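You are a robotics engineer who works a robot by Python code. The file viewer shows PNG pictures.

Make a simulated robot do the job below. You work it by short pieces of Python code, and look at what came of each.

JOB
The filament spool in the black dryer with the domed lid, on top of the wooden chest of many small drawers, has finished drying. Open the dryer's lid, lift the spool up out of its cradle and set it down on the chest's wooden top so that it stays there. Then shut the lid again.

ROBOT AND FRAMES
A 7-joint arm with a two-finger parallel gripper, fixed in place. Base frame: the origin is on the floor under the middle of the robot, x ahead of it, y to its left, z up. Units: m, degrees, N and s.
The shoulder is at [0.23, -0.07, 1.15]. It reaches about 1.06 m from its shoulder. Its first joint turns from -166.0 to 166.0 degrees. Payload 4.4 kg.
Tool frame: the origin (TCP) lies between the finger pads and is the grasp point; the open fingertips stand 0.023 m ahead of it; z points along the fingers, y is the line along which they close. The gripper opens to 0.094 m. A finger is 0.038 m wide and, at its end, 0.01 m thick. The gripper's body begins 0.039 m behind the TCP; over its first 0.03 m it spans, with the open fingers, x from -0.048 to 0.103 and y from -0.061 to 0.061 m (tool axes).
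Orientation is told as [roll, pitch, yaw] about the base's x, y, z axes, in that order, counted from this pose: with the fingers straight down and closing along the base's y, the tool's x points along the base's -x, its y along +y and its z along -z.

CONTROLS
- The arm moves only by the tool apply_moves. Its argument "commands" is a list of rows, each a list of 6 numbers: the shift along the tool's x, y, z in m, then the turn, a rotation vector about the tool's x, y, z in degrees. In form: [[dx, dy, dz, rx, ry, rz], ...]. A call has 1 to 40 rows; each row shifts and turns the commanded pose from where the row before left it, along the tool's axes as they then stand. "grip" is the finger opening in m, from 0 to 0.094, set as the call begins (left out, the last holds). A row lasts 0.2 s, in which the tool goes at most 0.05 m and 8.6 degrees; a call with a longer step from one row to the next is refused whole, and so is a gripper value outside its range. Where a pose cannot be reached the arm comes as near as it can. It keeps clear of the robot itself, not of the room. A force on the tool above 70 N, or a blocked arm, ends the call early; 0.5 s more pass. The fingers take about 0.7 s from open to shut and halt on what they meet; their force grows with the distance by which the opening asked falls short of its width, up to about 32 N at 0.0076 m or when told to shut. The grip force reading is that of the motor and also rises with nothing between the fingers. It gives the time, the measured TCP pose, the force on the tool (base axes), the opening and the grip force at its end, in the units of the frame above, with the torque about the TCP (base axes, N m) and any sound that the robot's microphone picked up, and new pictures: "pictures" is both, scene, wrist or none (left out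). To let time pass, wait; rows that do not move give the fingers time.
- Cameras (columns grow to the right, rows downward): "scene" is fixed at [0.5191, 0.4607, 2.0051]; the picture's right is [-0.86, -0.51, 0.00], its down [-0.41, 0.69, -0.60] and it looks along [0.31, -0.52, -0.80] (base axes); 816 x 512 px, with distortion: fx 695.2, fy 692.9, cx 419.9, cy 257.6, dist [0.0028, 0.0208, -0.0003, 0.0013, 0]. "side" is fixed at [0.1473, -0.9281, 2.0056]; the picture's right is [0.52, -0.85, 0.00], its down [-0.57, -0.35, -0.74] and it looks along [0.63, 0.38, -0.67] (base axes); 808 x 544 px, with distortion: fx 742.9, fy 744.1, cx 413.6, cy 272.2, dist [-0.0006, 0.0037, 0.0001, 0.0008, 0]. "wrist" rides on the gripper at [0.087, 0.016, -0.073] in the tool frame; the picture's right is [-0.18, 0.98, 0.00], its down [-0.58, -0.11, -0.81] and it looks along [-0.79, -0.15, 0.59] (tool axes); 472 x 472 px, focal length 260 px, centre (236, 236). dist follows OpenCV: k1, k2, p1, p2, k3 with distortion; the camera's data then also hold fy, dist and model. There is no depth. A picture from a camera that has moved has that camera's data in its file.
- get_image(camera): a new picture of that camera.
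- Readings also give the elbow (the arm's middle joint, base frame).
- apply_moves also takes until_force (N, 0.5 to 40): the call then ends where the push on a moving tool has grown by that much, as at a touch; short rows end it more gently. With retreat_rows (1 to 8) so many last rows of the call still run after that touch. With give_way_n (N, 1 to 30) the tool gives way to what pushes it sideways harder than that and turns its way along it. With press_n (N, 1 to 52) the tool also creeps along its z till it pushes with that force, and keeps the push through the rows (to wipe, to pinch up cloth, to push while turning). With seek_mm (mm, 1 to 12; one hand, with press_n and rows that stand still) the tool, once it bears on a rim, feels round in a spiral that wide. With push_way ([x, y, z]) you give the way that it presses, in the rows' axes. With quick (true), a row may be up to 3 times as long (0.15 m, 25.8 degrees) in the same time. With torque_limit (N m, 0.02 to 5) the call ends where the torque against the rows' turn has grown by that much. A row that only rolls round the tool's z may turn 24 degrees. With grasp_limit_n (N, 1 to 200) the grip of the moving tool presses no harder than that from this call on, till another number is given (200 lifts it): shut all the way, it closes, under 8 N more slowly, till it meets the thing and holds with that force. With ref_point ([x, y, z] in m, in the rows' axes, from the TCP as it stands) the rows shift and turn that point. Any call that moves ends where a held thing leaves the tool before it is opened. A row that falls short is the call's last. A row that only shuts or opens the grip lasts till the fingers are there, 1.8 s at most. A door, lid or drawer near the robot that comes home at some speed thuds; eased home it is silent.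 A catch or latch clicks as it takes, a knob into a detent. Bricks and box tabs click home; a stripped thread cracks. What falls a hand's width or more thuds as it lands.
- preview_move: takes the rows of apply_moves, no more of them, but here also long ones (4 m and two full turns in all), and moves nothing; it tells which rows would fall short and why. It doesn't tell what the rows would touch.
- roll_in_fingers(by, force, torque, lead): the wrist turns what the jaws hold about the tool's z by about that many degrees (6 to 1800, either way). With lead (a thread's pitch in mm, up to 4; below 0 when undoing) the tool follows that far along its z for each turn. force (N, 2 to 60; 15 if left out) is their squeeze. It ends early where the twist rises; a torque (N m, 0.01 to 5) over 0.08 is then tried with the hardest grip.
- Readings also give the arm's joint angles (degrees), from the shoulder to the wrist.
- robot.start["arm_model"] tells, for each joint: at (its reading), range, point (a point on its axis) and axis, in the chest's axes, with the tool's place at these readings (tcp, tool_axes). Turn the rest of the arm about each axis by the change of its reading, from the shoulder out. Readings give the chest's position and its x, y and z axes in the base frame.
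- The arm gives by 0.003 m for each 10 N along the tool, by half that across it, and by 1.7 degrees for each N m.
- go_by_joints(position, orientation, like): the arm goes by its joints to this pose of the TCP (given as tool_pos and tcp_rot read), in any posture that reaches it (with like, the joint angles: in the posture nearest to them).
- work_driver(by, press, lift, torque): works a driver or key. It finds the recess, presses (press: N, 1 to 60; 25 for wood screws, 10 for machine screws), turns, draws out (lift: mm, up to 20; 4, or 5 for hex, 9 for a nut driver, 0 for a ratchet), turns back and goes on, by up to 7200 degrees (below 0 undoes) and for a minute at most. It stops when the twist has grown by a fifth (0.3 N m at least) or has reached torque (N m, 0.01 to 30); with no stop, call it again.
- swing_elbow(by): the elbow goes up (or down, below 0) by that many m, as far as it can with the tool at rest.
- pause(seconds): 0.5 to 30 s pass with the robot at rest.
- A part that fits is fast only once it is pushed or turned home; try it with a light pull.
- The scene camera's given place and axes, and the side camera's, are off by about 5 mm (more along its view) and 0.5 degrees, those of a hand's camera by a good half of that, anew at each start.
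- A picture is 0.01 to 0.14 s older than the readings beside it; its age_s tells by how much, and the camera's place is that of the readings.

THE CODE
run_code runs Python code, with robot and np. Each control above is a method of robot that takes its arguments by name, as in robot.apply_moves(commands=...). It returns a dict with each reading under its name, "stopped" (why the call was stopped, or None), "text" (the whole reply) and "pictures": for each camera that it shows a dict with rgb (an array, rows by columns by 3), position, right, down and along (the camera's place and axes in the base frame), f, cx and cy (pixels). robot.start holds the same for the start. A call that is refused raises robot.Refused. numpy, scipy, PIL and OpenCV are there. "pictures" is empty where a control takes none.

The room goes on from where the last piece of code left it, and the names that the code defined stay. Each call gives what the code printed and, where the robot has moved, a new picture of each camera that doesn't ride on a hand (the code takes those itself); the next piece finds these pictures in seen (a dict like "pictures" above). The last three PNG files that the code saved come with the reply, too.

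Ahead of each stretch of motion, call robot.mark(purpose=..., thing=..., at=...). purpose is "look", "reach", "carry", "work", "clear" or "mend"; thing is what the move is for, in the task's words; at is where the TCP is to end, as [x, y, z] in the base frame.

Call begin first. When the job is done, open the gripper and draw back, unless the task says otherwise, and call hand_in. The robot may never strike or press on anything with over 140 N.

Request:
begin()

```text
The code runs in /workdir/runs/start0.
t: 0.0
tool_pos: [0.3937, 0.2745, 1.2907]
tcp_rot: [0.0, 0.0, 0.1]
ft_force: [0.2, 0.3, -0.3]
wrist_torque: [0.02, 0.01, -0.02]
finger_gap: 0.0939
grasp_force: 0.1
joint angles: [-63.4, -6.1, 1.2, 122.9, 0.1, 63.2, 64.6]
elbow: [0.2264, -0.0773, 1.6173]
chest position: [0.2311, -0.0008, 1.1492]
chest axes: [[1.0, -0.0002, -0.0009], [0.0002, 1.0, -0.0001], [0.0009, 0.0001, 1.0]]
at 0 s; pictures: scene, side
```

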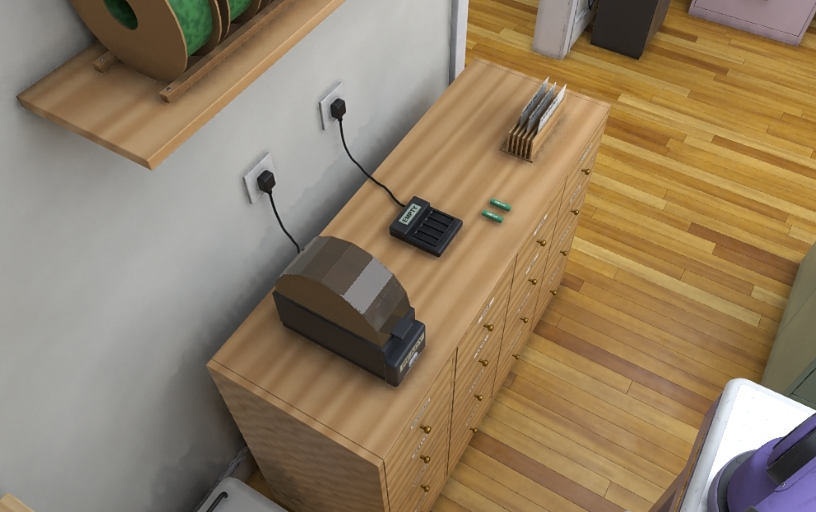

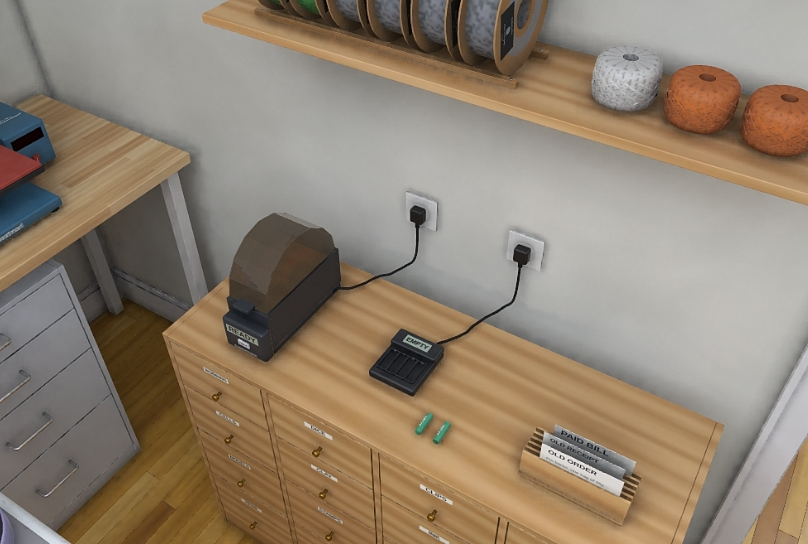

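```python
from PIL import Image
import cv2
print(robot.start.keys())
print(robot.start['arm_model'])
P={}
for c in ['scene','side','wrist']:
    r=robot.get_image(camera=c)
    P[c]=r['pictures'][c]
    print(c,{k:v for k,v in P[c].items() if k!='rgb'})
def crop(p,box,s,name):
    im=Image.fromarray(p['rgb']).crop(box)
    im=im.resize((im.width*s,im.height*s),Image.BICUBIC); im.save(name)
crop(P['scene'],(250,215,450,405),5,'a.png')
crop(P['side'],(195,195,375,375),5,'b.png')
crop(P['wrist'],(0,0,472,472),2,'c.png')
```

```text
dict_keys(['stopped', 'text', 't', 'tool_pos', 'tcp_rot', 'ft_force', 'wrist_torque', 'finger_gap', 'grasp_force', 'joint angles', 'elbow', 'chest position', 'chest axes', 'pictures', 'arm_model'])
{'at': [-63.44, -6.08, 1.24, 122.85, 0.14, 63.23, 64.61], 'range': [[-164.0, 164.0], [-84.0, 118.0], [-147.0, 147.0], [2.0, 147.0], [-164.0, 164.0], [-115.0, 115.0], [-172.0, 172.0]], 'point': [[-0.0009, -0.0701, -0.1595], [-0.001, -0.0701, 0.0005], [-0.0078, -0.0834, 0.1396], [-0.0058, -0.0767, 0.4687], [0.0529, 0.0471, 0.4465], [0.1608, 0.2739, 0.3199], [0.1608, 0.2739, 0.2499]], 'axis': [[0.0009, 0.0001, -1.0], [-0.8944, 0.4472, -0.0008], [-0.0483, -0.0949, 0.9943], [-0.9038, 0.4279, -0.0031], [0.3834, 0.8065, -0.45], [-0.9033, 0.4289, -0.0008], [0.001, 0.0001, -1.0]], 'slides': [False, False, False, False, False, False, False], 'tcp': [0.1609, 0.2739, 0.1429], 'tool_axes': [[-1.0, 0.0001, -0.001], [0.0001, 1.0, 0.0001], [0.001, 0.0001, -1.0]]}
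scene {'position': array([0.5191, 0.4607, 2.0051]), 'right': array([-0.8588, -0.5123,  0.    ]), 'down': array([-0.4095,  0.6864, -0.6009]), 'along': array([ 0.3079, -0.516 , -0.7993]), 'f': 695.2, 'cx': 419.9, 'cy': 257.6, 'fy': 692.9, 'dist': array([ 0.0028,  0.0208, -0.0003,  0.0013,  0.    ]), 'model': 'radial', 'age_s': 0.089}
side {'position': array([ 0.1473, -0.9281,  2.0056]), 'right': array([ 0.5198, -0.8543,  0.    ]), 'down': array([-0.5746, -0.3496, -0.74  ]), 'along': array([ 0.6322,  0.3847, -0.6726]), 'f': 742.9, 'cx': 413.6, 'cy': 272.2, 'fy': 744.1, 'dist': array([-0.0006,  0.0037,  0.0001,  0.0008,  0.    ]), 'model': 'radial', 'age_s': 0.07}
wrist {'position': array([0.3065, 0.2911, 1.3649]), 'right': array([ 1.830e-01,  9.832e-01, -7.000e-04]), 'down': array([ 0.5825, -0.1078,  0.8056]), 'along': array([ 0.792 , -0.1478, -0.5924]), 'f': 259.9, 'cx': 236.0, 'cy': 236.0, 'age_s': 0.094}
at 0 s; pictures: a.png, b.png, c.png
```

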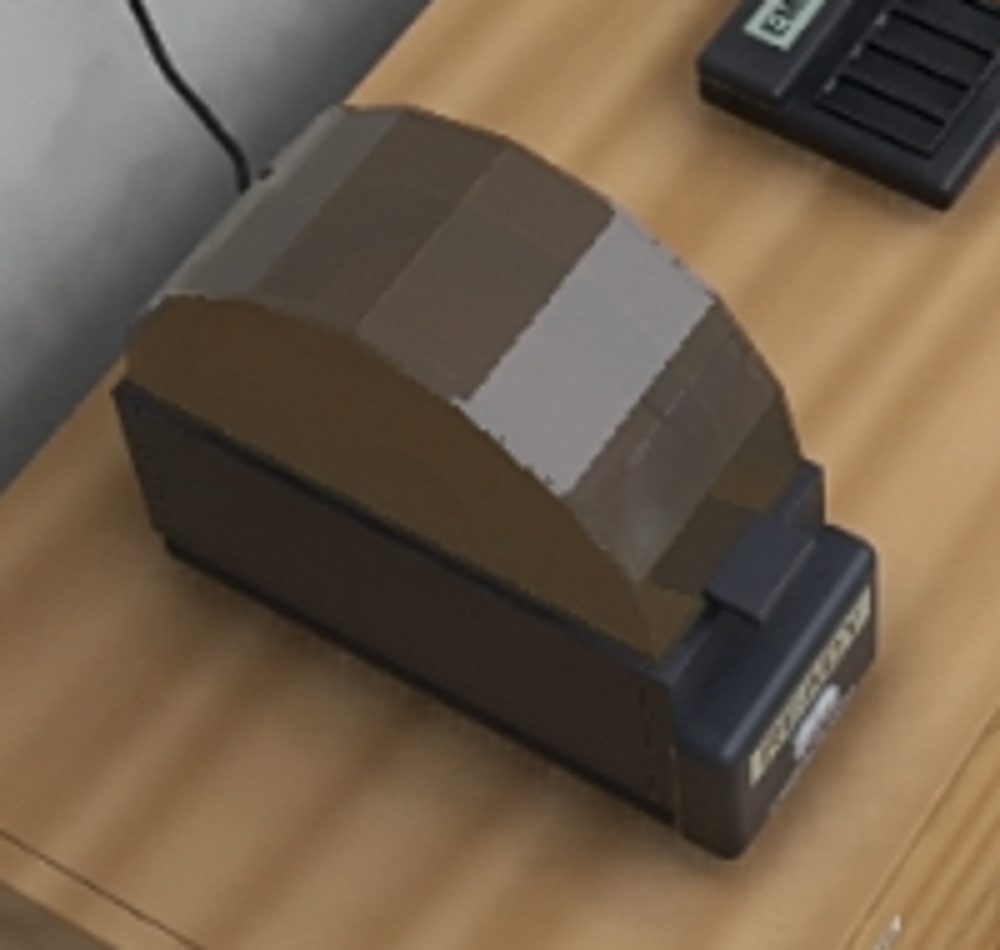

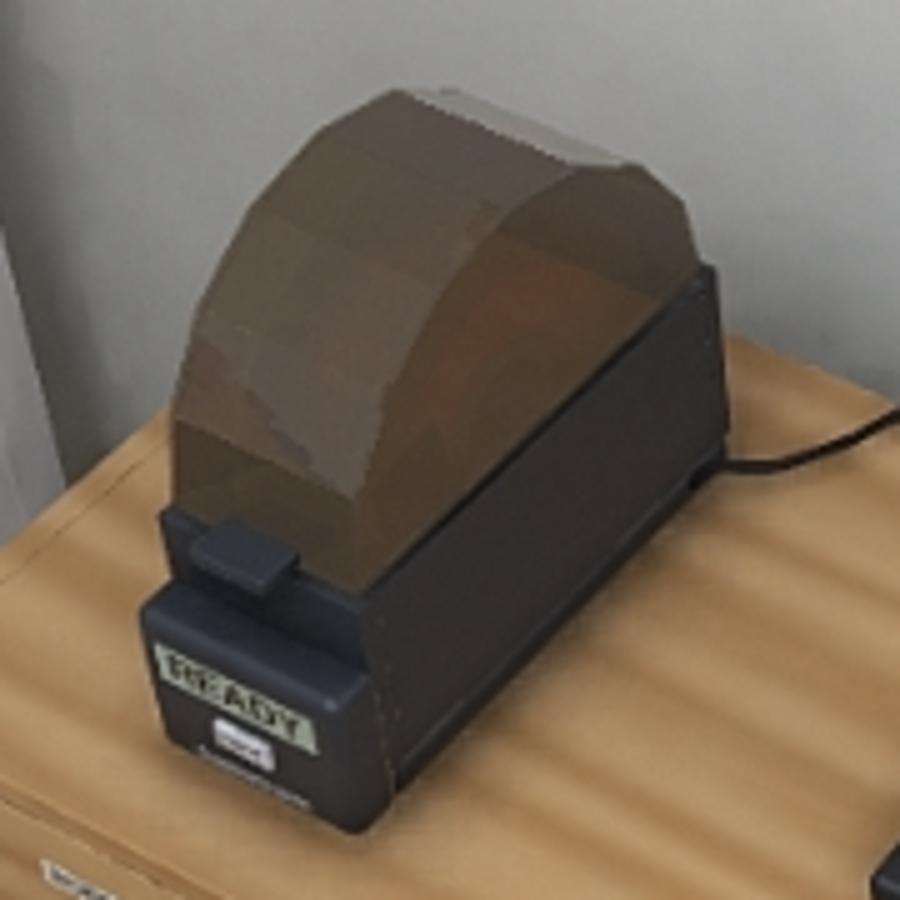

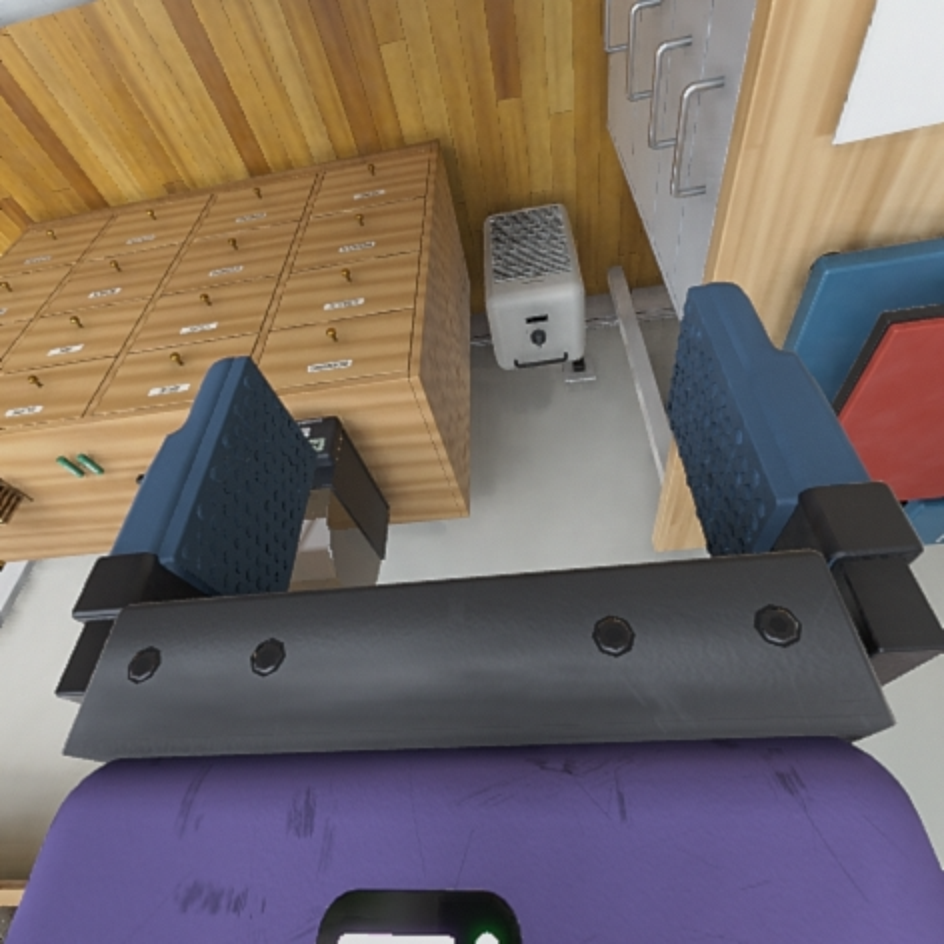

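```python
def ray(p,uv):
    K=np.array([[p['f'],0,p['cx']],[0,p.get('fy',p['f']),p['cy']],[0,0,1]])
    d=p.get('dist',np.zeros(5))
    x=cv2.undistortPoints(np.array([[uv]],float),K,np.array(d,float))[0,0]
    v=p['right']*x[0]+p['down']*x[1]+p['along']
    return np.array(p['position']),v/np.linalg.norm(v)
def tri(*obs):
    A=np.zeros((3,3));b=np.zeros(3);rs=[]
    for p,uv in obs:
        o,v=ray(p,uv);M=np.eye(3)-np.outer(v,v);A+=M;b+=M@o;rs.append((o,M))
    X=np.linalg.solve(A,b)
    return X,[float(np.linalg.norm(M@(X-o))) for o,M in rs]
def onz(p,uv,z):
    o,v=ray(p,uv);return o+v*(z-o[2])/v[2]
def proj(p,X):
    X=np.atleast_2d(X)-p['position']
    C=np.stack([X@p['right'],X@p['down'],X@p['along']],1)
    K=np.array([[p['f'],0,p['cx']],[0,p.get('fy',p['f']),p['cy']],[0,0,1]])
    return cv2.projectPoints(C,np.zeros(3),np.zeros(3),K,np.array(p.get('dist',np.zeros(5)),float))[0][:,0]
np.set_printoptions(precision=4,suppress=True)
sc=lambda u,v:(250+u/5-.5,215+v/5-.5)
sd=lambda u,v:(195+u/5-.5,195+v/5-.5)
pairs={'tabFL':(sc(762,612),sd(192,555)),'tabFR':(sc(815,538),sd(265,588)),'tabBL':(sc(708,590),sd(228,520)),'tabBR':(sc(765,515),sd(300,553)),
'baseFL':(sc(668,680),sd(163,510)),'baseFR':(sc(820,465),sd(365,600)),'baseBR':(sc(268,172),sd(715,268)),
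'chestFL':((382,460),(163,333)),'chestBR':((477,58),(724,424)),
'lid1L':(sc(637,583),sd(172,415)),'lid1R':(sc(783,388),sd(357,500)),
'plug1':((266,180),(417,214)),'plug2':((338,108),(522,254)),'bat1':((500,205),(442,432)),'bat2':((492,216),(424,423))}
for k,(a,b) in pairs.items(): print(k,*tri((P['scene'],a),(P['side'],b)))
crop(P['scene'],(350,280,440,395),10,'a.png')
crop(P['side'],(210,270,310,370),10,'b.png')
crop(P['side'],(260,200,360,310),10,'c.png')
```

```text
tabFL [ 0.8678 -0.0593  0.9427] [0.0020222309787391486, 0.002022230978739243]
tabFR [ 0.8688 -0.0961  0.9414] [0.0027786259527194574, 0.002778625952719406]
tabBL [ 0.8902 -0.0579  0.9421] [0.00300155051311779, 0.0030015505131176464]
tabBR [ 0.8902 -0.0954  0.9418] [0.0037292602678876026, 0.0037292602678882522]
baseFL [ 0.8861 -0.024   0.9336] [0.003484296424601649, 0.0034842964246014374]
baseFR [ 0.888  -0.1289  0.9334] [0.004593143082690842, 0.004593143082690763]
baseBR [ 1.1348 -0.1304  0.9361] [0.0016773268497822056, 0.0016773268497819202]
chestFL [0.8061 0.1115 0.8232] [0.0018855507397065557, 0.001885550739706204]
chestBR [ 1.2048 -0.9894  0.8076] [0.005711330946983029, 0.0057113309469829805]
lid1L [ 0.8987 -0.029   0.9804] [0.002481828025894092, 0.002481828025894069]
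lid1R [ 0.8993 -0.1245  0.9791] [0.003249747535468287, 0.003249747535468568]
plug1 [ 1.3051 -0.2304  0.9534] [0.003642108494257773, 0.0036421084942577344]
plug2 [ 1.3082 -0.4946  0.9488] [0.00345813220286658, 0.0034581322028671333]
bat1 [ 0.901  -0.5312  0.815 ] [0.002833237510910492, 0.002833237510910604]
bat2 [ 0.9008 -0.4914  0.8162] [0.0024278093424019557, 0.0024278093424021756]
at 0 s; pictures: a.png, b.png, c.png
```

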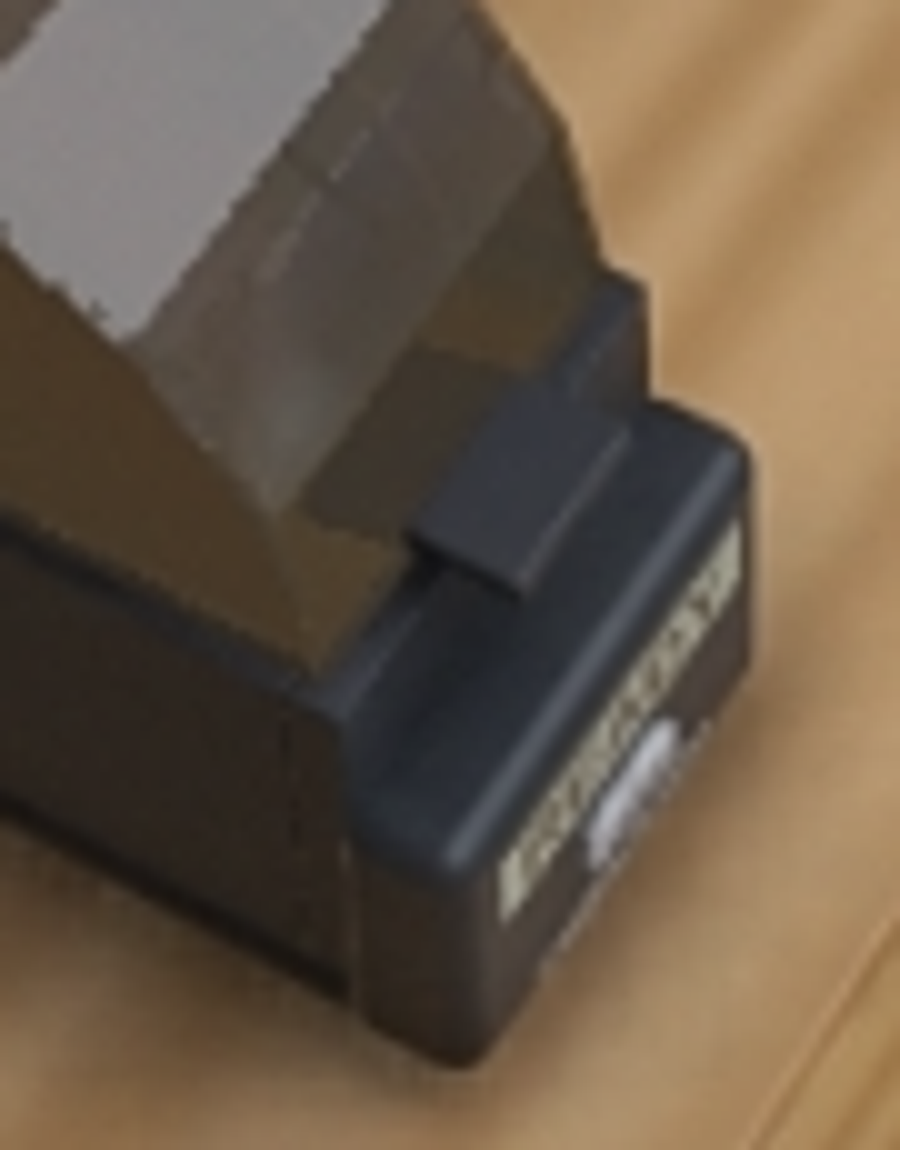

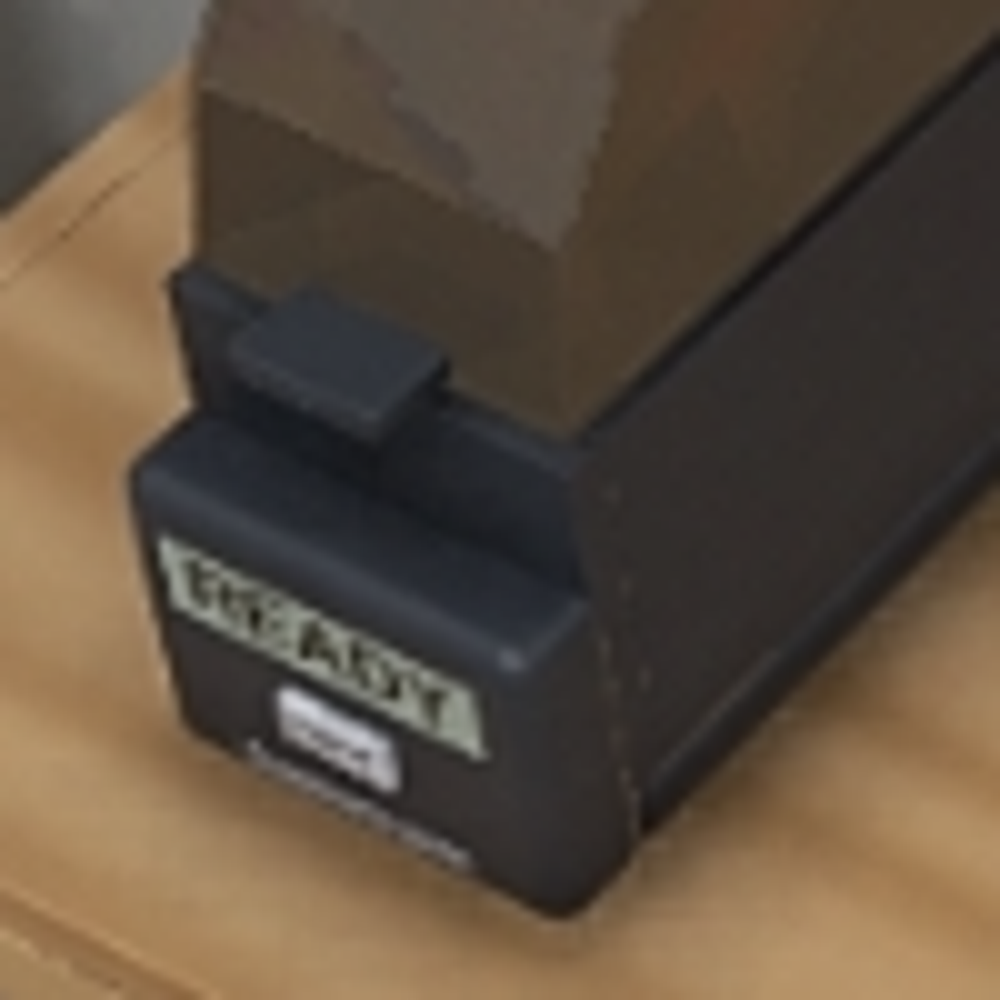

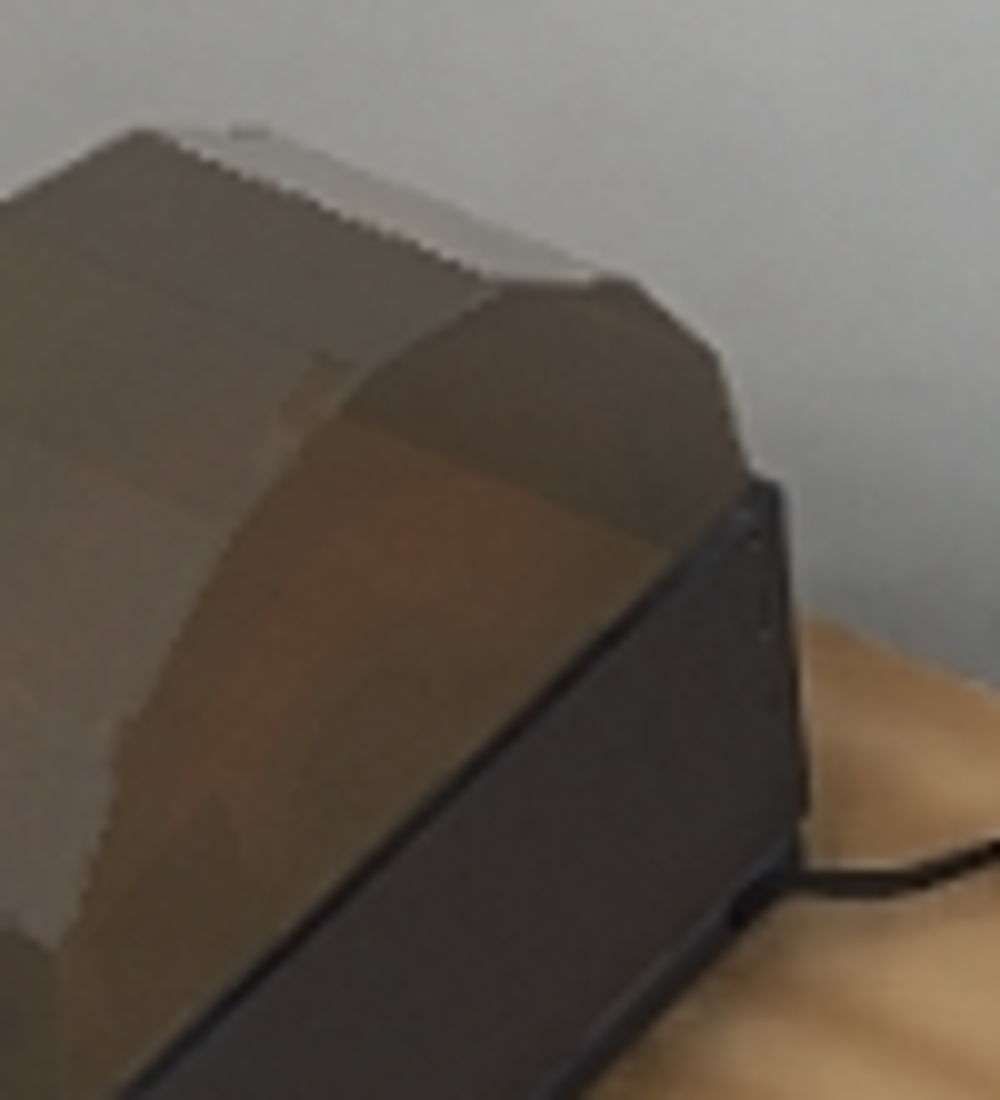

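```python
def ony(p,uv,y):
    o,v=ray(p,uv);return o+v*(y-o[1])/v[1]
def onx(p,uv,x):
    o,v=ray(p,uv);return o+v*(x-o[0])/v[0]
pairs={'l0L':(sc(660,660),sd(175,505)),'l0R':(sc(802,455),sd(362,595)),
'l2L':(sc(560,495),sd(197,305)),'l2R':(sc(715,298),sd(385,385)),
'l3L':(sc(458,402),sd(250,208)),'l3R':(sc(617,207),sd(440,287)),
'l4L':(sc(355,335),sd(318,133)),'l4R':(sc(508,142),sd(510,212)),
'l5L':(sc(250,298),sd(395,90)),'l5R':(sc(400,107),sd(578,165)),
'panelFL':(sc(728,760),sd(143,612)),'panelFR':(sc(872,550),sd(332,705))}
for k,(a,b) in pairs.items(): print(k,*tri((P['scene'],a),(P['side'],b)))
print('shelf FL top',*tri((P['scene'],(150,161)),(P['side'],(203,14))))
print('shelf FL bot',*tri((P['scene'],(152,169)),(P['side'],(204,23))))
for n,c,uv in [('FL','scene',(382,460)),('BL','scene',(207,364)),('BR','scene',(477,58)),('FR','scene',(611,104)),('FL','side',(163,333)),('BR','side',(724,424)),
  ('chg','side',(369,377)),('chg','side',(412,397)),('chg','side',(444,355)),('chg','scene',(438,256)),('chg','scene',(390,235)),('cable','side',(340,288)),('cable','side',(375,278))]:
    print(n,c,onz(P[c],uv,0.815))
from scipy.spatial.transform import Rotation as Rot
R0=np.diag([-1.,1,-1])
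def Rof(rpy): return Rot.from_euler('xyz',rpy,degrees=True).as_matrix()@R0
s=robot.start
Rt=Rof(s['tcp_rot']);pt=np.array(s['tool_pos'])
w=P['wrist']
wt=dict(w);wt['position']=Rt.T@(w['position']-pt)
for k in ['right','down','along']: wt[k]=Rt.T@w[k]
print({k:v for k,v in wt.items() if k!='rgb'})
for uv in [(690,288),(668,410),(708,555),(775,550),(730,420)]: print('R',ony(wt,(uv[0]/2,uv[1]/2),0.047))
for uv in [(248,358),(316,452),(288,590),(215,597),(178,560),(215,450)]: print('L',ony(wt,(uv[0]/2,uv[1]/2),-0.047))
crop(P['wrist'],(300,120,472,330),5,'a.png')
crop(P['wrist'],(20,160,220,330),5,'b.png')
crop(P['scene'],(260,225,350,335),10,'c.png')
```

```text
l0L [ 0.8909 -0.0279  0.9357] [0.002273476825201627, 0.002273476825201433]
l0R [ 0.8922 -0.127   0.9349] [0.0014399896238788494, 0.0014399896238787677]
l2L [ 0.9257 -0.0265  1.0183] [0.0025855926532617405, 0.002585592653261698]
l2R [ 0.9259 -0.1228  1.0184] [0.004003376366935118, 0.004003376366935445]
l3L [ 0.9642 -0.0271  1.043 ] [0.0016563342878176501, 0.001656334287817869]
l3R [ 0.965  -0.1238  1.0422] [0.0027880947621986333, 0.002788094762198695]
l4L [ 1.0065 -0.0277  1.0521] [0.0029911950467688786, 0.00299119504676873]
l4R [ 1.0104 -0.1243  1.0488] [0.002802055294733269, 0.0028020552947331623]
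l5L [ 1.053  -0.0277  1.0423] [0.0044449349903954005, 0.004444934990395191]
l5R [ 1.0565 -0.1227  1.0407] [0.0027675132933420274, 0.002767513293342009]
panelFL [ 0.8631 -0.025   0.8944] [0.0032268556148265445, 0.0032268556148263043]
panelFR [ 0.8633 -0.1269  0.8948] [0.0030097051992166424, 0.0030097051992166376]
shelf FL top [1.0993 0.1192 1.4198] [0.0064964554174128455, 0.0064964554174127805]
shelf FL bot [1.1001 0.1202 1.4039] [0.004253970819132877, 0.0042539708191329]
FL scene [0.8062 0.1097 0.815 ]
BL scene [1.1974 0.1223 0.815 ]
BR scene [ 1.1943 -0.9748  0.815 ]
FR scene [ 0.8101 -0.9832  0.815 ]
FL side [0.8128 0.1187 0.815 ]
BR side [ 1.2057 -0.9904  0.815 ]
chg side [ 0.9443 -0.3353  0.815 ]
chg side [ 0.9464 -0.438   0.815 ]
chg side [ 1.077  -0.4379  0.815 ]
chg scene [ 0.9464 -0.3312  0.815 ]
chg scene [ 1.0658 -0.3274  0.815 ]
cable side [ 1.1306 -0.1291  0.815 ]
cable side [ 1.2016 -0.1798  0.815 ]
{'position': array([ 0.0872,  0.0168, -0.0742]), 'right': array([-0.1847,  0.9829,  0.0007]), 'down': array([-0.5823, -0.1088, -0.8056]), 'along': array([-0.7917, -0.1492,  0.5924]), 'f': 259.9, 'cx': 236.0, 'cy': 236.0, 'age_s': 0.094}
R [0.0207 0.047  0.0139]
R [-0.015   0.047   0.0147]
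R [-0.0176  0.047  -0.024 ]
R [ 0.0139  0.047  -0.0392]
R [ 0.0158  0.047  -0.0159]
L [ 0.0193 -0.047   0.0151]
L [-0.0163 -0.047   0.0161]
L [-0.0177 -0.047  -0.0242]
L [ 0.0061 -0.047  -0.0358]
L [ 0.0179 -0.047  -0.0341]
L [ 0.0188 -0.047  -0.0109]
at 0 s; pictures: a.png, b.png, c.png
```

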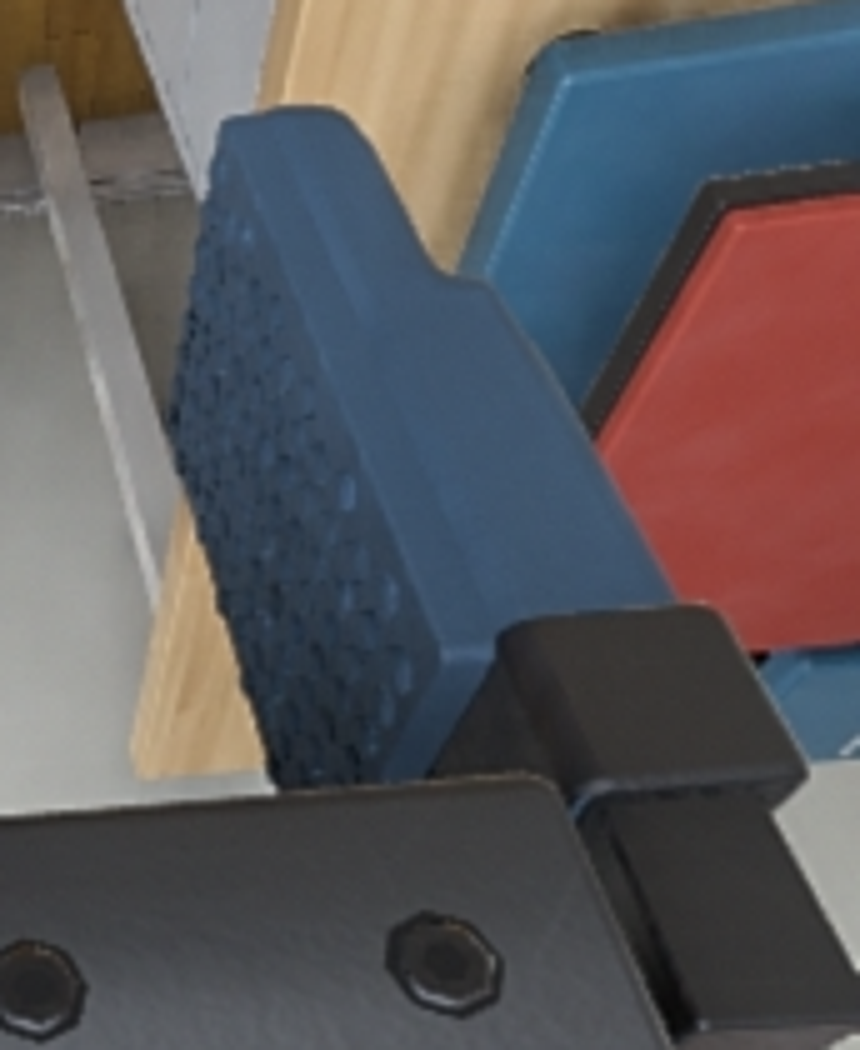

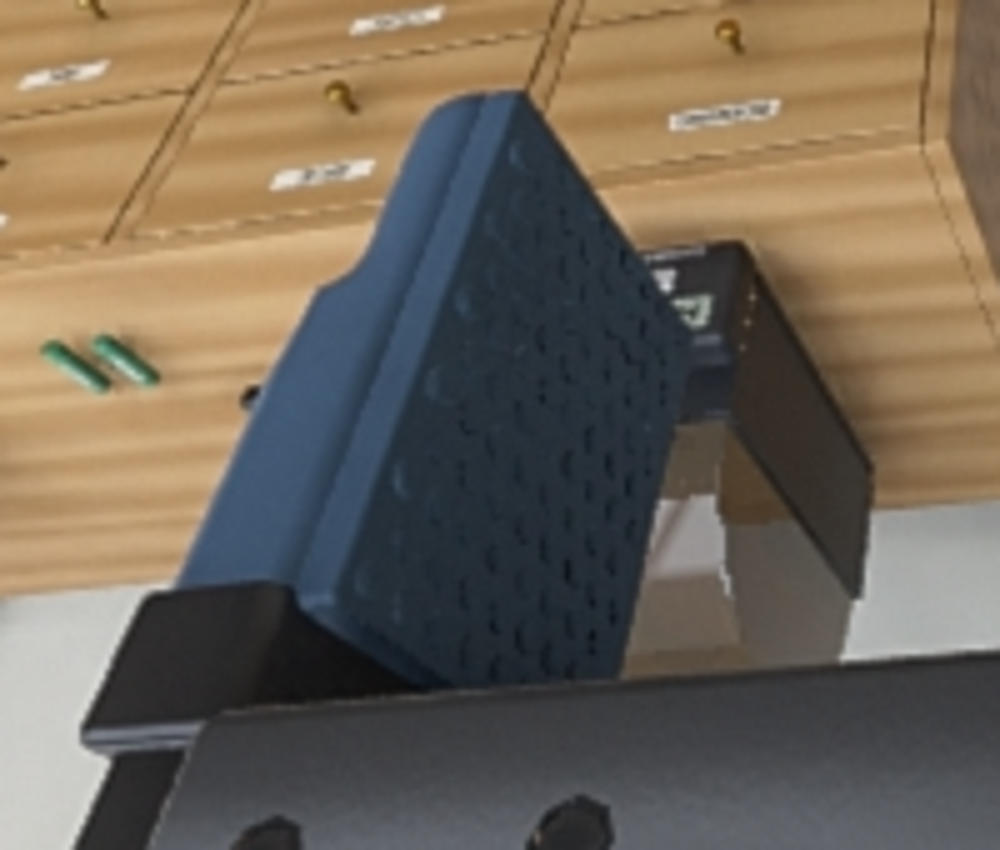

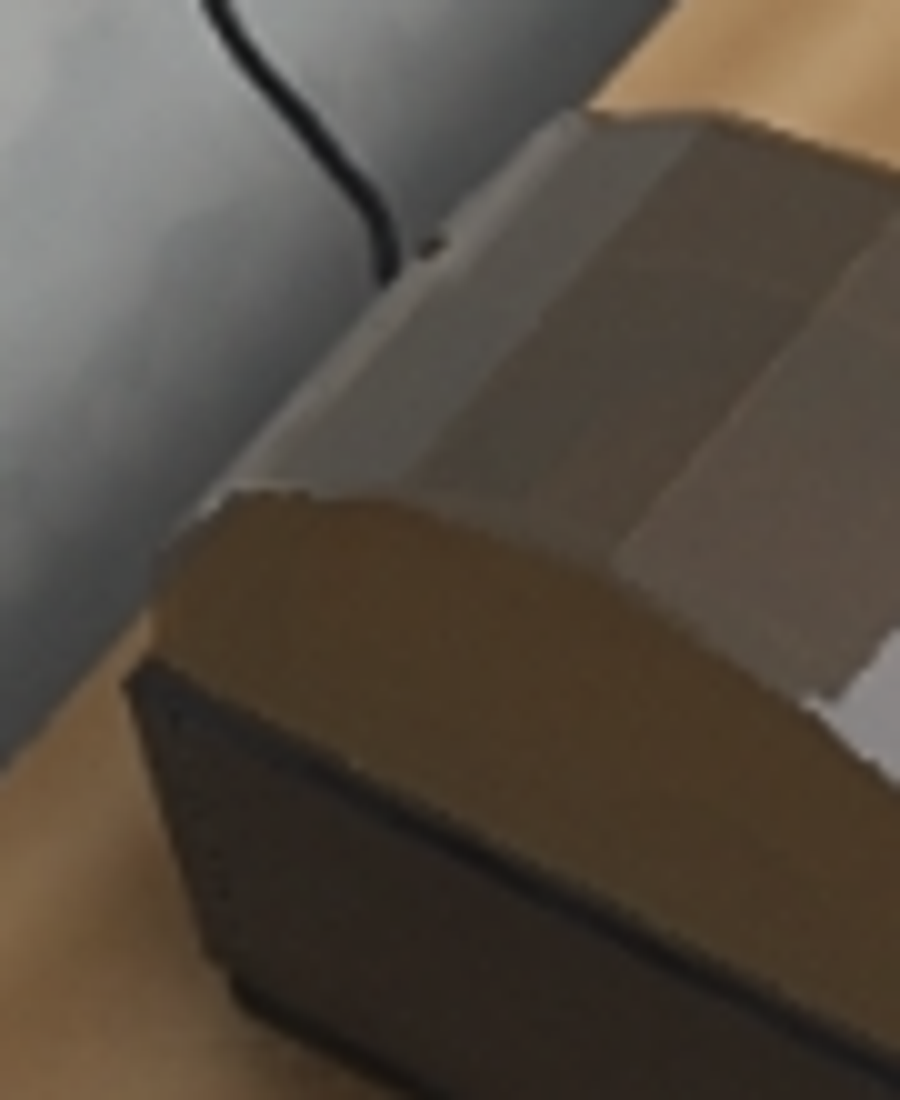

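```python
from scipy.spatial.transform import Slerp
def Ra(a,yaw=0): return Rof([0,-(90-a),yaw])
def rows_from(p0,Rm0,poses):
    rows=[];p,R=np.array(p0,float),Rm0
    for q,S in poses:
        rows.append([*map(float,R.T@(q-p)),*map(float,Rot.from_matrix(R.T@S).as_rotvec(degrees=True))]);p,R=np.array(q,float),S
    return rows
def mx(rows):
    r=np.array(rows);return len(r),np.linalg.norm(r[:,:3],axis=1).max(),np.linalg.norm(r[:,3:],axis=1).max()
ss=lambda t:(lambda t:t*t*(3-2*t))(np.clip(t,0,1))
last=robot.start
def cur(): return np.array(last['tool_pos']),Rof(last['tcp_rot'])
YC=-0.0765
piv_t=np.array([0.010,0,0.014])
H=np.array([1.135,YC,0.935]); G0=np.array([0.874,YC,0.939])
def lidpose(th,a,G=None):
    G=G0 if G is None else G
    g=H+Rot.from_euler('y',th,degrees=True).apply(G-H);R=Ra(a)
    return g-R@piv_t,R
pg,Rg=lidpose(0,15)
pre=pg-Rg[:,2]*0.05
print(pg,pre)
p0,Rc=cur()
N=20;poses=[]
for i in range(1,N+1):
    t=i/N
    q=np.array([p0[0]+(pre[0]-p0[0])*ss(t),p0[1]+(pre[1]-p0[1])*ss(t/0.65),p0[2]+(pre[2]-p0[2])*ss(t)])
    poses.append((q,Ra(90-75*ss((t-0.25)/0.75))))
rows_app=rows_from(p0,Rc,poses);print(mx(rows_app))
r=robot.preview_move(commands=rows_app);print(r)
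arc=[lidpose(th,15+15*min(th/60,1)) for th in range(0,121,10)]
r=robot.preview_move(commands=rows_from(p0,Rc,poses+arc));print(r['text'])
```

```text
[ 0.8631 -0.0765  0.9523] [ 0.8148 -0.0765  0.9652]
(20, np.float64(0.05435981927698563), np.float64(7.488888888888894))
{'stopped': None, 'text': 'every row is in reach', 'every row is in reach': '', 'pictures': {}}
every row is in reach
at 0 s; pictures: scene, side
```

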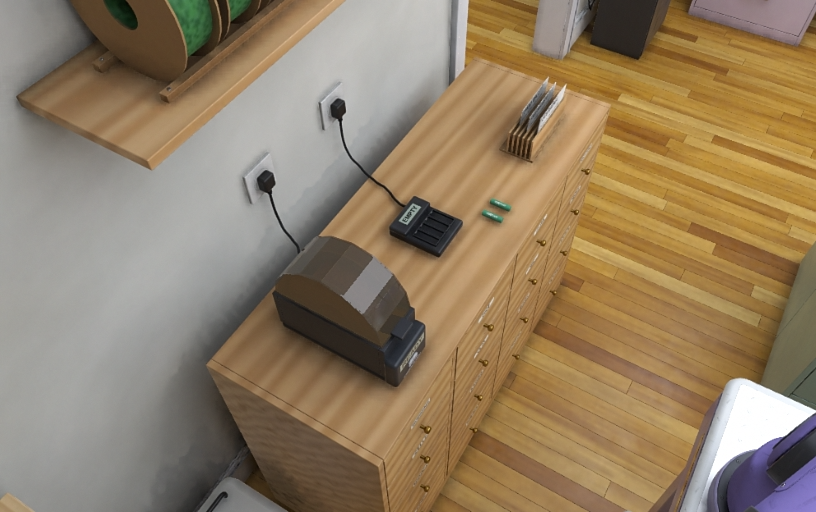

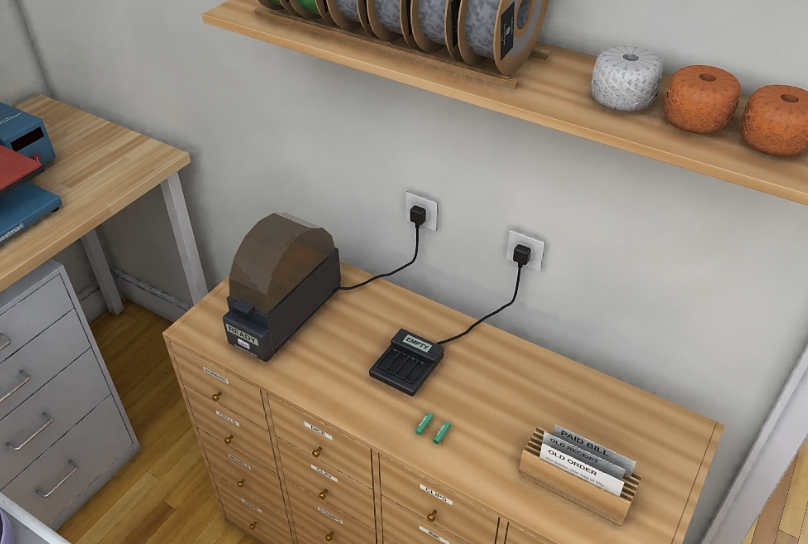

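```python
AM=robot.start['arm_model'];CP=np.array(robot.start['chest position']);CA=np.array(robot.start['chest axes']).T
def fk(q):
    R=np.eye(3);t=np.zeros(3);pts=[];axs=[]
    for i in range(7):
        pnt=np.array(AM['point'][i]);ax=np.array(AM['axis'][i]);ax=ax/np.linalg.norm(ax)
        pts.append(CP+CA@(R@pnt+t));axs.append(CA@R@ax)
        Ri=Rot.from_rotvec(ax*np.radians(q[i]-AM['at'][i])).as_matrix()
        t=t+R@(pnt-Ri@pnt);R=R@Ri
    return CP+CA@(R@np.array(AM['tcp'])+t),CA@R@np.array(AM['tool_axes']).T,np.array(pts),np.array(axs)
def ik(q,p,R):
    q=np.array(q,float)
    for _ in range(50):
        a,B,pts,axs=fk(q)
        e=np.r_[p-a,0.3*Rot.from_matrix(R@B.T).as_rotvec()]
        if np.linalg.norm(e)<1e-5:break
        J=np.vstack([np.cross(axs,a-pts).T,0.3*axs.T])
        q+=np.degrees(J.T@np.linalg.solve(J@J.T+1e-4*np.eye(6),e))
    return q
def sim(poses,q=None,every=1):
    q=np.array(last['joint angles']) if q is None else q
    for i,(p,R) in enumerate(poses):
        q=ik(q,p,R)
        if i%every==0 or i==len(poses)-1: print(i,p,np.round(q),'elb',fk(q)[2][3].round(2),'wr',fk(q)[2][5].round(2))
    return q
N=23;poses=[]
for i in range(1,N+1):
    t=i/N
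    q=np.array([p0[0]+(pre[0]-p0[0])*ss(t),p0[1]+(pre[1]-p0[1])*ss(t/0.7),p0[2]+(pre[2]-p0[2])*ss((t-0.1)/0.9)])
    poses.append((q,Ra(90-75*ss((t-0.25)/0.75))))
print(mx(rows_from(p0,Rc,poses)))
sim(poses+arc)
```

```text
(23, np.float64(0.04651821271972224), np.float64(6.513063569034632))
0 [0.396  0.2706 1.2907] [-63.  -6.   1. 123.   0.  63.  64.] elb [ 0.23 -0.08  1.62] wr [0.4  0.27 1.47]
1 [0.4027 0.2596 1.2907] [-63.  -7.  -0. 124.  -0.  63.  62.] elb [ 0.22 -0.08  1.62] wr [0.4  0.26 1.47]
2 [0.4133 0.2425 1.2896] [-61.  -8.  -2. 125.  -0.  63.  60.] elb [ 0.22 -0.09  1.62] wr [0.41 0.24 1.47]
3 [0.4275 0.2203 1.2845] [-60.  -9.  -4. 127.  -1.  62.  57.] elb [ 0.22 -0.1   1.62] wr [0.43 0.22 1.46]
4 [0.4447 0.194  1.2755] [-58. -10.  -6. 129.  -1.  61.  53.] elb [ 0.21 -0.11  1.62] wr [0.44 0.19 1.45]
5 [0.4647 0.1646 1.2632] [-56. -11. -10. 131.  -2.  59.  48.] elb [ 0.21 -0.11  1.62] wr [0.46 0.16 1.44]
6 [0.487  0.1331 1.248 ] [-54. -11. -13. 134.  -4.  56.  43.] elb [ 0.21 -0.12  1.62] wr [0.48 0.13 1.42]
7 [0.5111 0.1006 1.2303] [-52. -10. -17. 136.  -6.  51.  39.] elb [ 0.21 -0.11  1.62] wr [0.5  0.1  1.41]
8 [0.5367 0.0681 1.2105] [-49.  -9. -21. 138.  -9.  45.  35.] elb [ 0.22 -0.11  1.62] wr [0.52 0.07 1.39]
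9 [0.5633 0.0365 1.1891] [-46.  -7. -25. 140. -12.  36.  31.] elb [ 0.23 -0.1   1.62] wr [0.53 0.04 1.36]
10 [0.5905 0.0068 1.1665] [-44.  -4. -29. 142. -14.  26.  27.] elb [ 0.25 -0.08  1.62] wr [0.54 0.01 1.34]
11 [ 0.618  -0.0198  1.1433] [-41.   1. -32. 143. -12.  14.  20.] elb [ 0.28 -0.06  1.62] wr [ 0.55 -0.02  1.31]
12 [ 0.6452 -0.0425  1.1197] [-25.   6. -21. 144.  -4.   2.   9.] elb [ 0.31 -0.05  1.61] wr [ 0.56 -0.04  1.28]
13 [ 0.6718 -0.0601  1.0963] [ -9.  11.  -8. 144.  -2. -10.   4.] elb [ 0.36 -0.06  1.6 ] wr [ 0.57 -0.06  1.24]
14 [ 0.6974 -0.0718  1.0735] [ -6.  17.  -6. 144.  -4. -23.   5.] elb [ 0.41 -0.06  1.58] wr [ 0.58 -0.07  1.21]
15 [ 0.7215 -0.0765  1.0517] [ -5.  23.  -7. 143.  -4. -34.   5.] elb [ 0.45 -0.06  1.56] wr [ 0.59 -0.08  1.17]
16 [ 0.7438 -0.0765  1.0314] [ -5.  29.  -7. 142.  -4. -45.   5.] elb [ 0.49 -0.05  1.54] wr [ 0.6  -0.08  1.14]
17 [ 0.7637 -0.0765  1.013 ] [ -5.  35.  -6. 140.  -3. -54.   5.] elb [ 0.53 -0.05  1.51] wr [ 0.61 -0.08  1.1 ]
18 [ 0.781  -0.0765  0.997 ] [ -5.  40.  -6. 138.  -2. -62.   5.] elb [ 0.56 -0.05  1.48] wr [ 0.62 -0.08  1.07]
19 [ 0.7951 -0.0765  0.9838] [ -5.  44.  -6. 136.  -1. -68.   5.] elb [ 0.58 -0.05  1.46] wr [ 0.63 -0.08  1.05]
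20 [ 0.8058 -0.0765  0.9738] [ -5.  47.  -6. 134.  -1. -72.   5.] elb [ 0.6  -0.05  1.44] wr [ 0.64 -0.08  1.03]
21 [ 0.8125 -0.0765  0.9674] [ -5.  48.  -6. 133.  -1. -75.   5.] elb [ 0.61 -0.05  1.43] wr [ 0.64 -0.08  1.02]
22 [ 0.8148 -0.0765  0.9652] [ -5.  49.  -6. 132.  -0. -76.   5.] elb [ 0.61 -0.05  1.42] wr [ 0.64 -0.08  1.01]
23 [ 0.8631 -0.0765  0.9523] [ -4.  52.  -6. 124.  -0. -71.   5.] elb [ 0.62 -0.05  1.41] wr [ 0.69 -0.08  1.  ]
24 [ 0.8683 -0.0765  0.998 ] [ -5.  45.  -6. 125.  -1. -63.   5.] elb [ 0.59 -0.05  1.45] wr [ 0.7  -0.08  1.05]
25 [ 0.8814 -0.0765  1.0422] [ -5.  39.  -6. 124.  -2. -53.   5.] elb [ 0.56 -0.05  1.49] wr [ 0.72 -0.08  1.1 ]
26 [ 0.9019 -0.0765  1.0836] [ -5.  35.  -6. 121.  -3. -43.   5.] elb [ 0.53 -0.05  1.51] wr [ 0.74 -0.08  1.15]
27 [ 0.9292 -0.0765  1.1208] [ -4.  32.  -6. 116.  -4. -33.   6.] elb [ 0.51 -0.05  1.52] wr [ 0.77 -0.08  1.2 ]
28 [ 0.9625 -0.0765  1.1528] [ -4.  32.  -5. 109.  -5. -23.   7.] elb [ 0.51 -0.06  1.53] wr [ 0.81 -0.08  1.23]
29 [ 1.0008 -0.0765  1.1787] [ -2.  33.  -3. 100.  -7. -13.   8.] elb [ 0.52 -0.06  1.52] wr [ 0.85 -0.08  1.27]
30 [ 1.0424 -0.0765  1.1973] [-1. 36. -2. 92. -8. -8.  9.] elb [ 0.54 -0.07  1.5 ] wr [ 0.89 -0.08  1.29]
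31 [ 1.0865 -0.0765  1.2084] [ 1. 40.  0. 82. -9. -2.  9.] elb [ 0.56 -0.07  1.48] wr [ 0.93 -0.08  1.3 ]
32 [ 1.1319 -0.0765  1.2117] [  2.  45.   2.  72. -10.   3.   9.] elb [ 0.59 -0.08  1.45] wr [ 0.98 -0.08  1.3 ]
33 [ 1.1771 -0.0765  1.207 ] [  2.  52.   4.  59. -10.   9.   8.] elb [ 0.62 -0.08  1.4 ] wr [ 1.02 -0.08  1.3 ]
34 [ 1.2209 -0.0765  1.1946] [  2.  61.   6.  44. -11.  16.   6.] elb [ 0.66 -0.08  1.34] wr [ 1.07 -0.08  1.28]
35 [ 1.2618 -0.0765  1.1747] [  1.  78.  10.   9. -11.  32.   1.] elb [ 0.7  -0.07  1.2 ] wr [ 1.11 -0.08  1.26]
at 0 s; pictures: none, as the robot has not moved
```

```python
N=23;poses=[]
for i in range(1,N+1):
    t=i/N
    q=np.array([p0[0]+(pre[0]-p0[0])*ss(t**0.85),p0[1]+(pre[1]-p0[1])*ss(t/0.72),p0[2]+(pre[2]-p0[2])*ss((t-0.1)/0.9)])
    poses.append((q,Ra(90-75*ss((t-0.27)/0.73))))
print(mx(rows_from(p0,Rc,poses)))
def show(r):
    print({k:r[k] for k in r if k not in('pictures','text','chest position','chest axes')})
def go(poses,start=None,**kw):
    global last,cmd
    p,R=cur() if start is None else start
    last=robot.apply_moves(commands=rows_from(p,R,poses),**kw);cmd=poses[-1];show(last);return last
robot.mark(purpose='reach',thing="the dryer lid's tab",at=pg.tolist())
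r=go(poses,grip=0.065,pictures='wrist')
W1=r['pictures']['wrist'];r1=r
crop(W1,(0,0,472,472),2,'a.png')
```

```text
(23, np.float64(0.0461219764817298), np.float64(6.6914459183428425))
{'stopped': None, 't': 6.1, 'tool_pos': [0.8127, -0.0788, 0.9668], 'tcp_rot': [0.3, -74.7, -0.6], 'ft_force': [-0.3, -0.1, -0.3], 'wrist_torque': [-0.01, -0.01, 0.01], 'finger_gap': 0.0651, 'grasp_force': 0.1, 'joint angles': [3.9, 48.3, 3.2, 132.7, -0.8, -75.7, -2.4], 'elbow': [0.6045, -0.0927, 1.4275], "joints allow a turn about the tool's z of": [280.0, -280.0]}
at 6 s; pictures: scene, side, a.png
```

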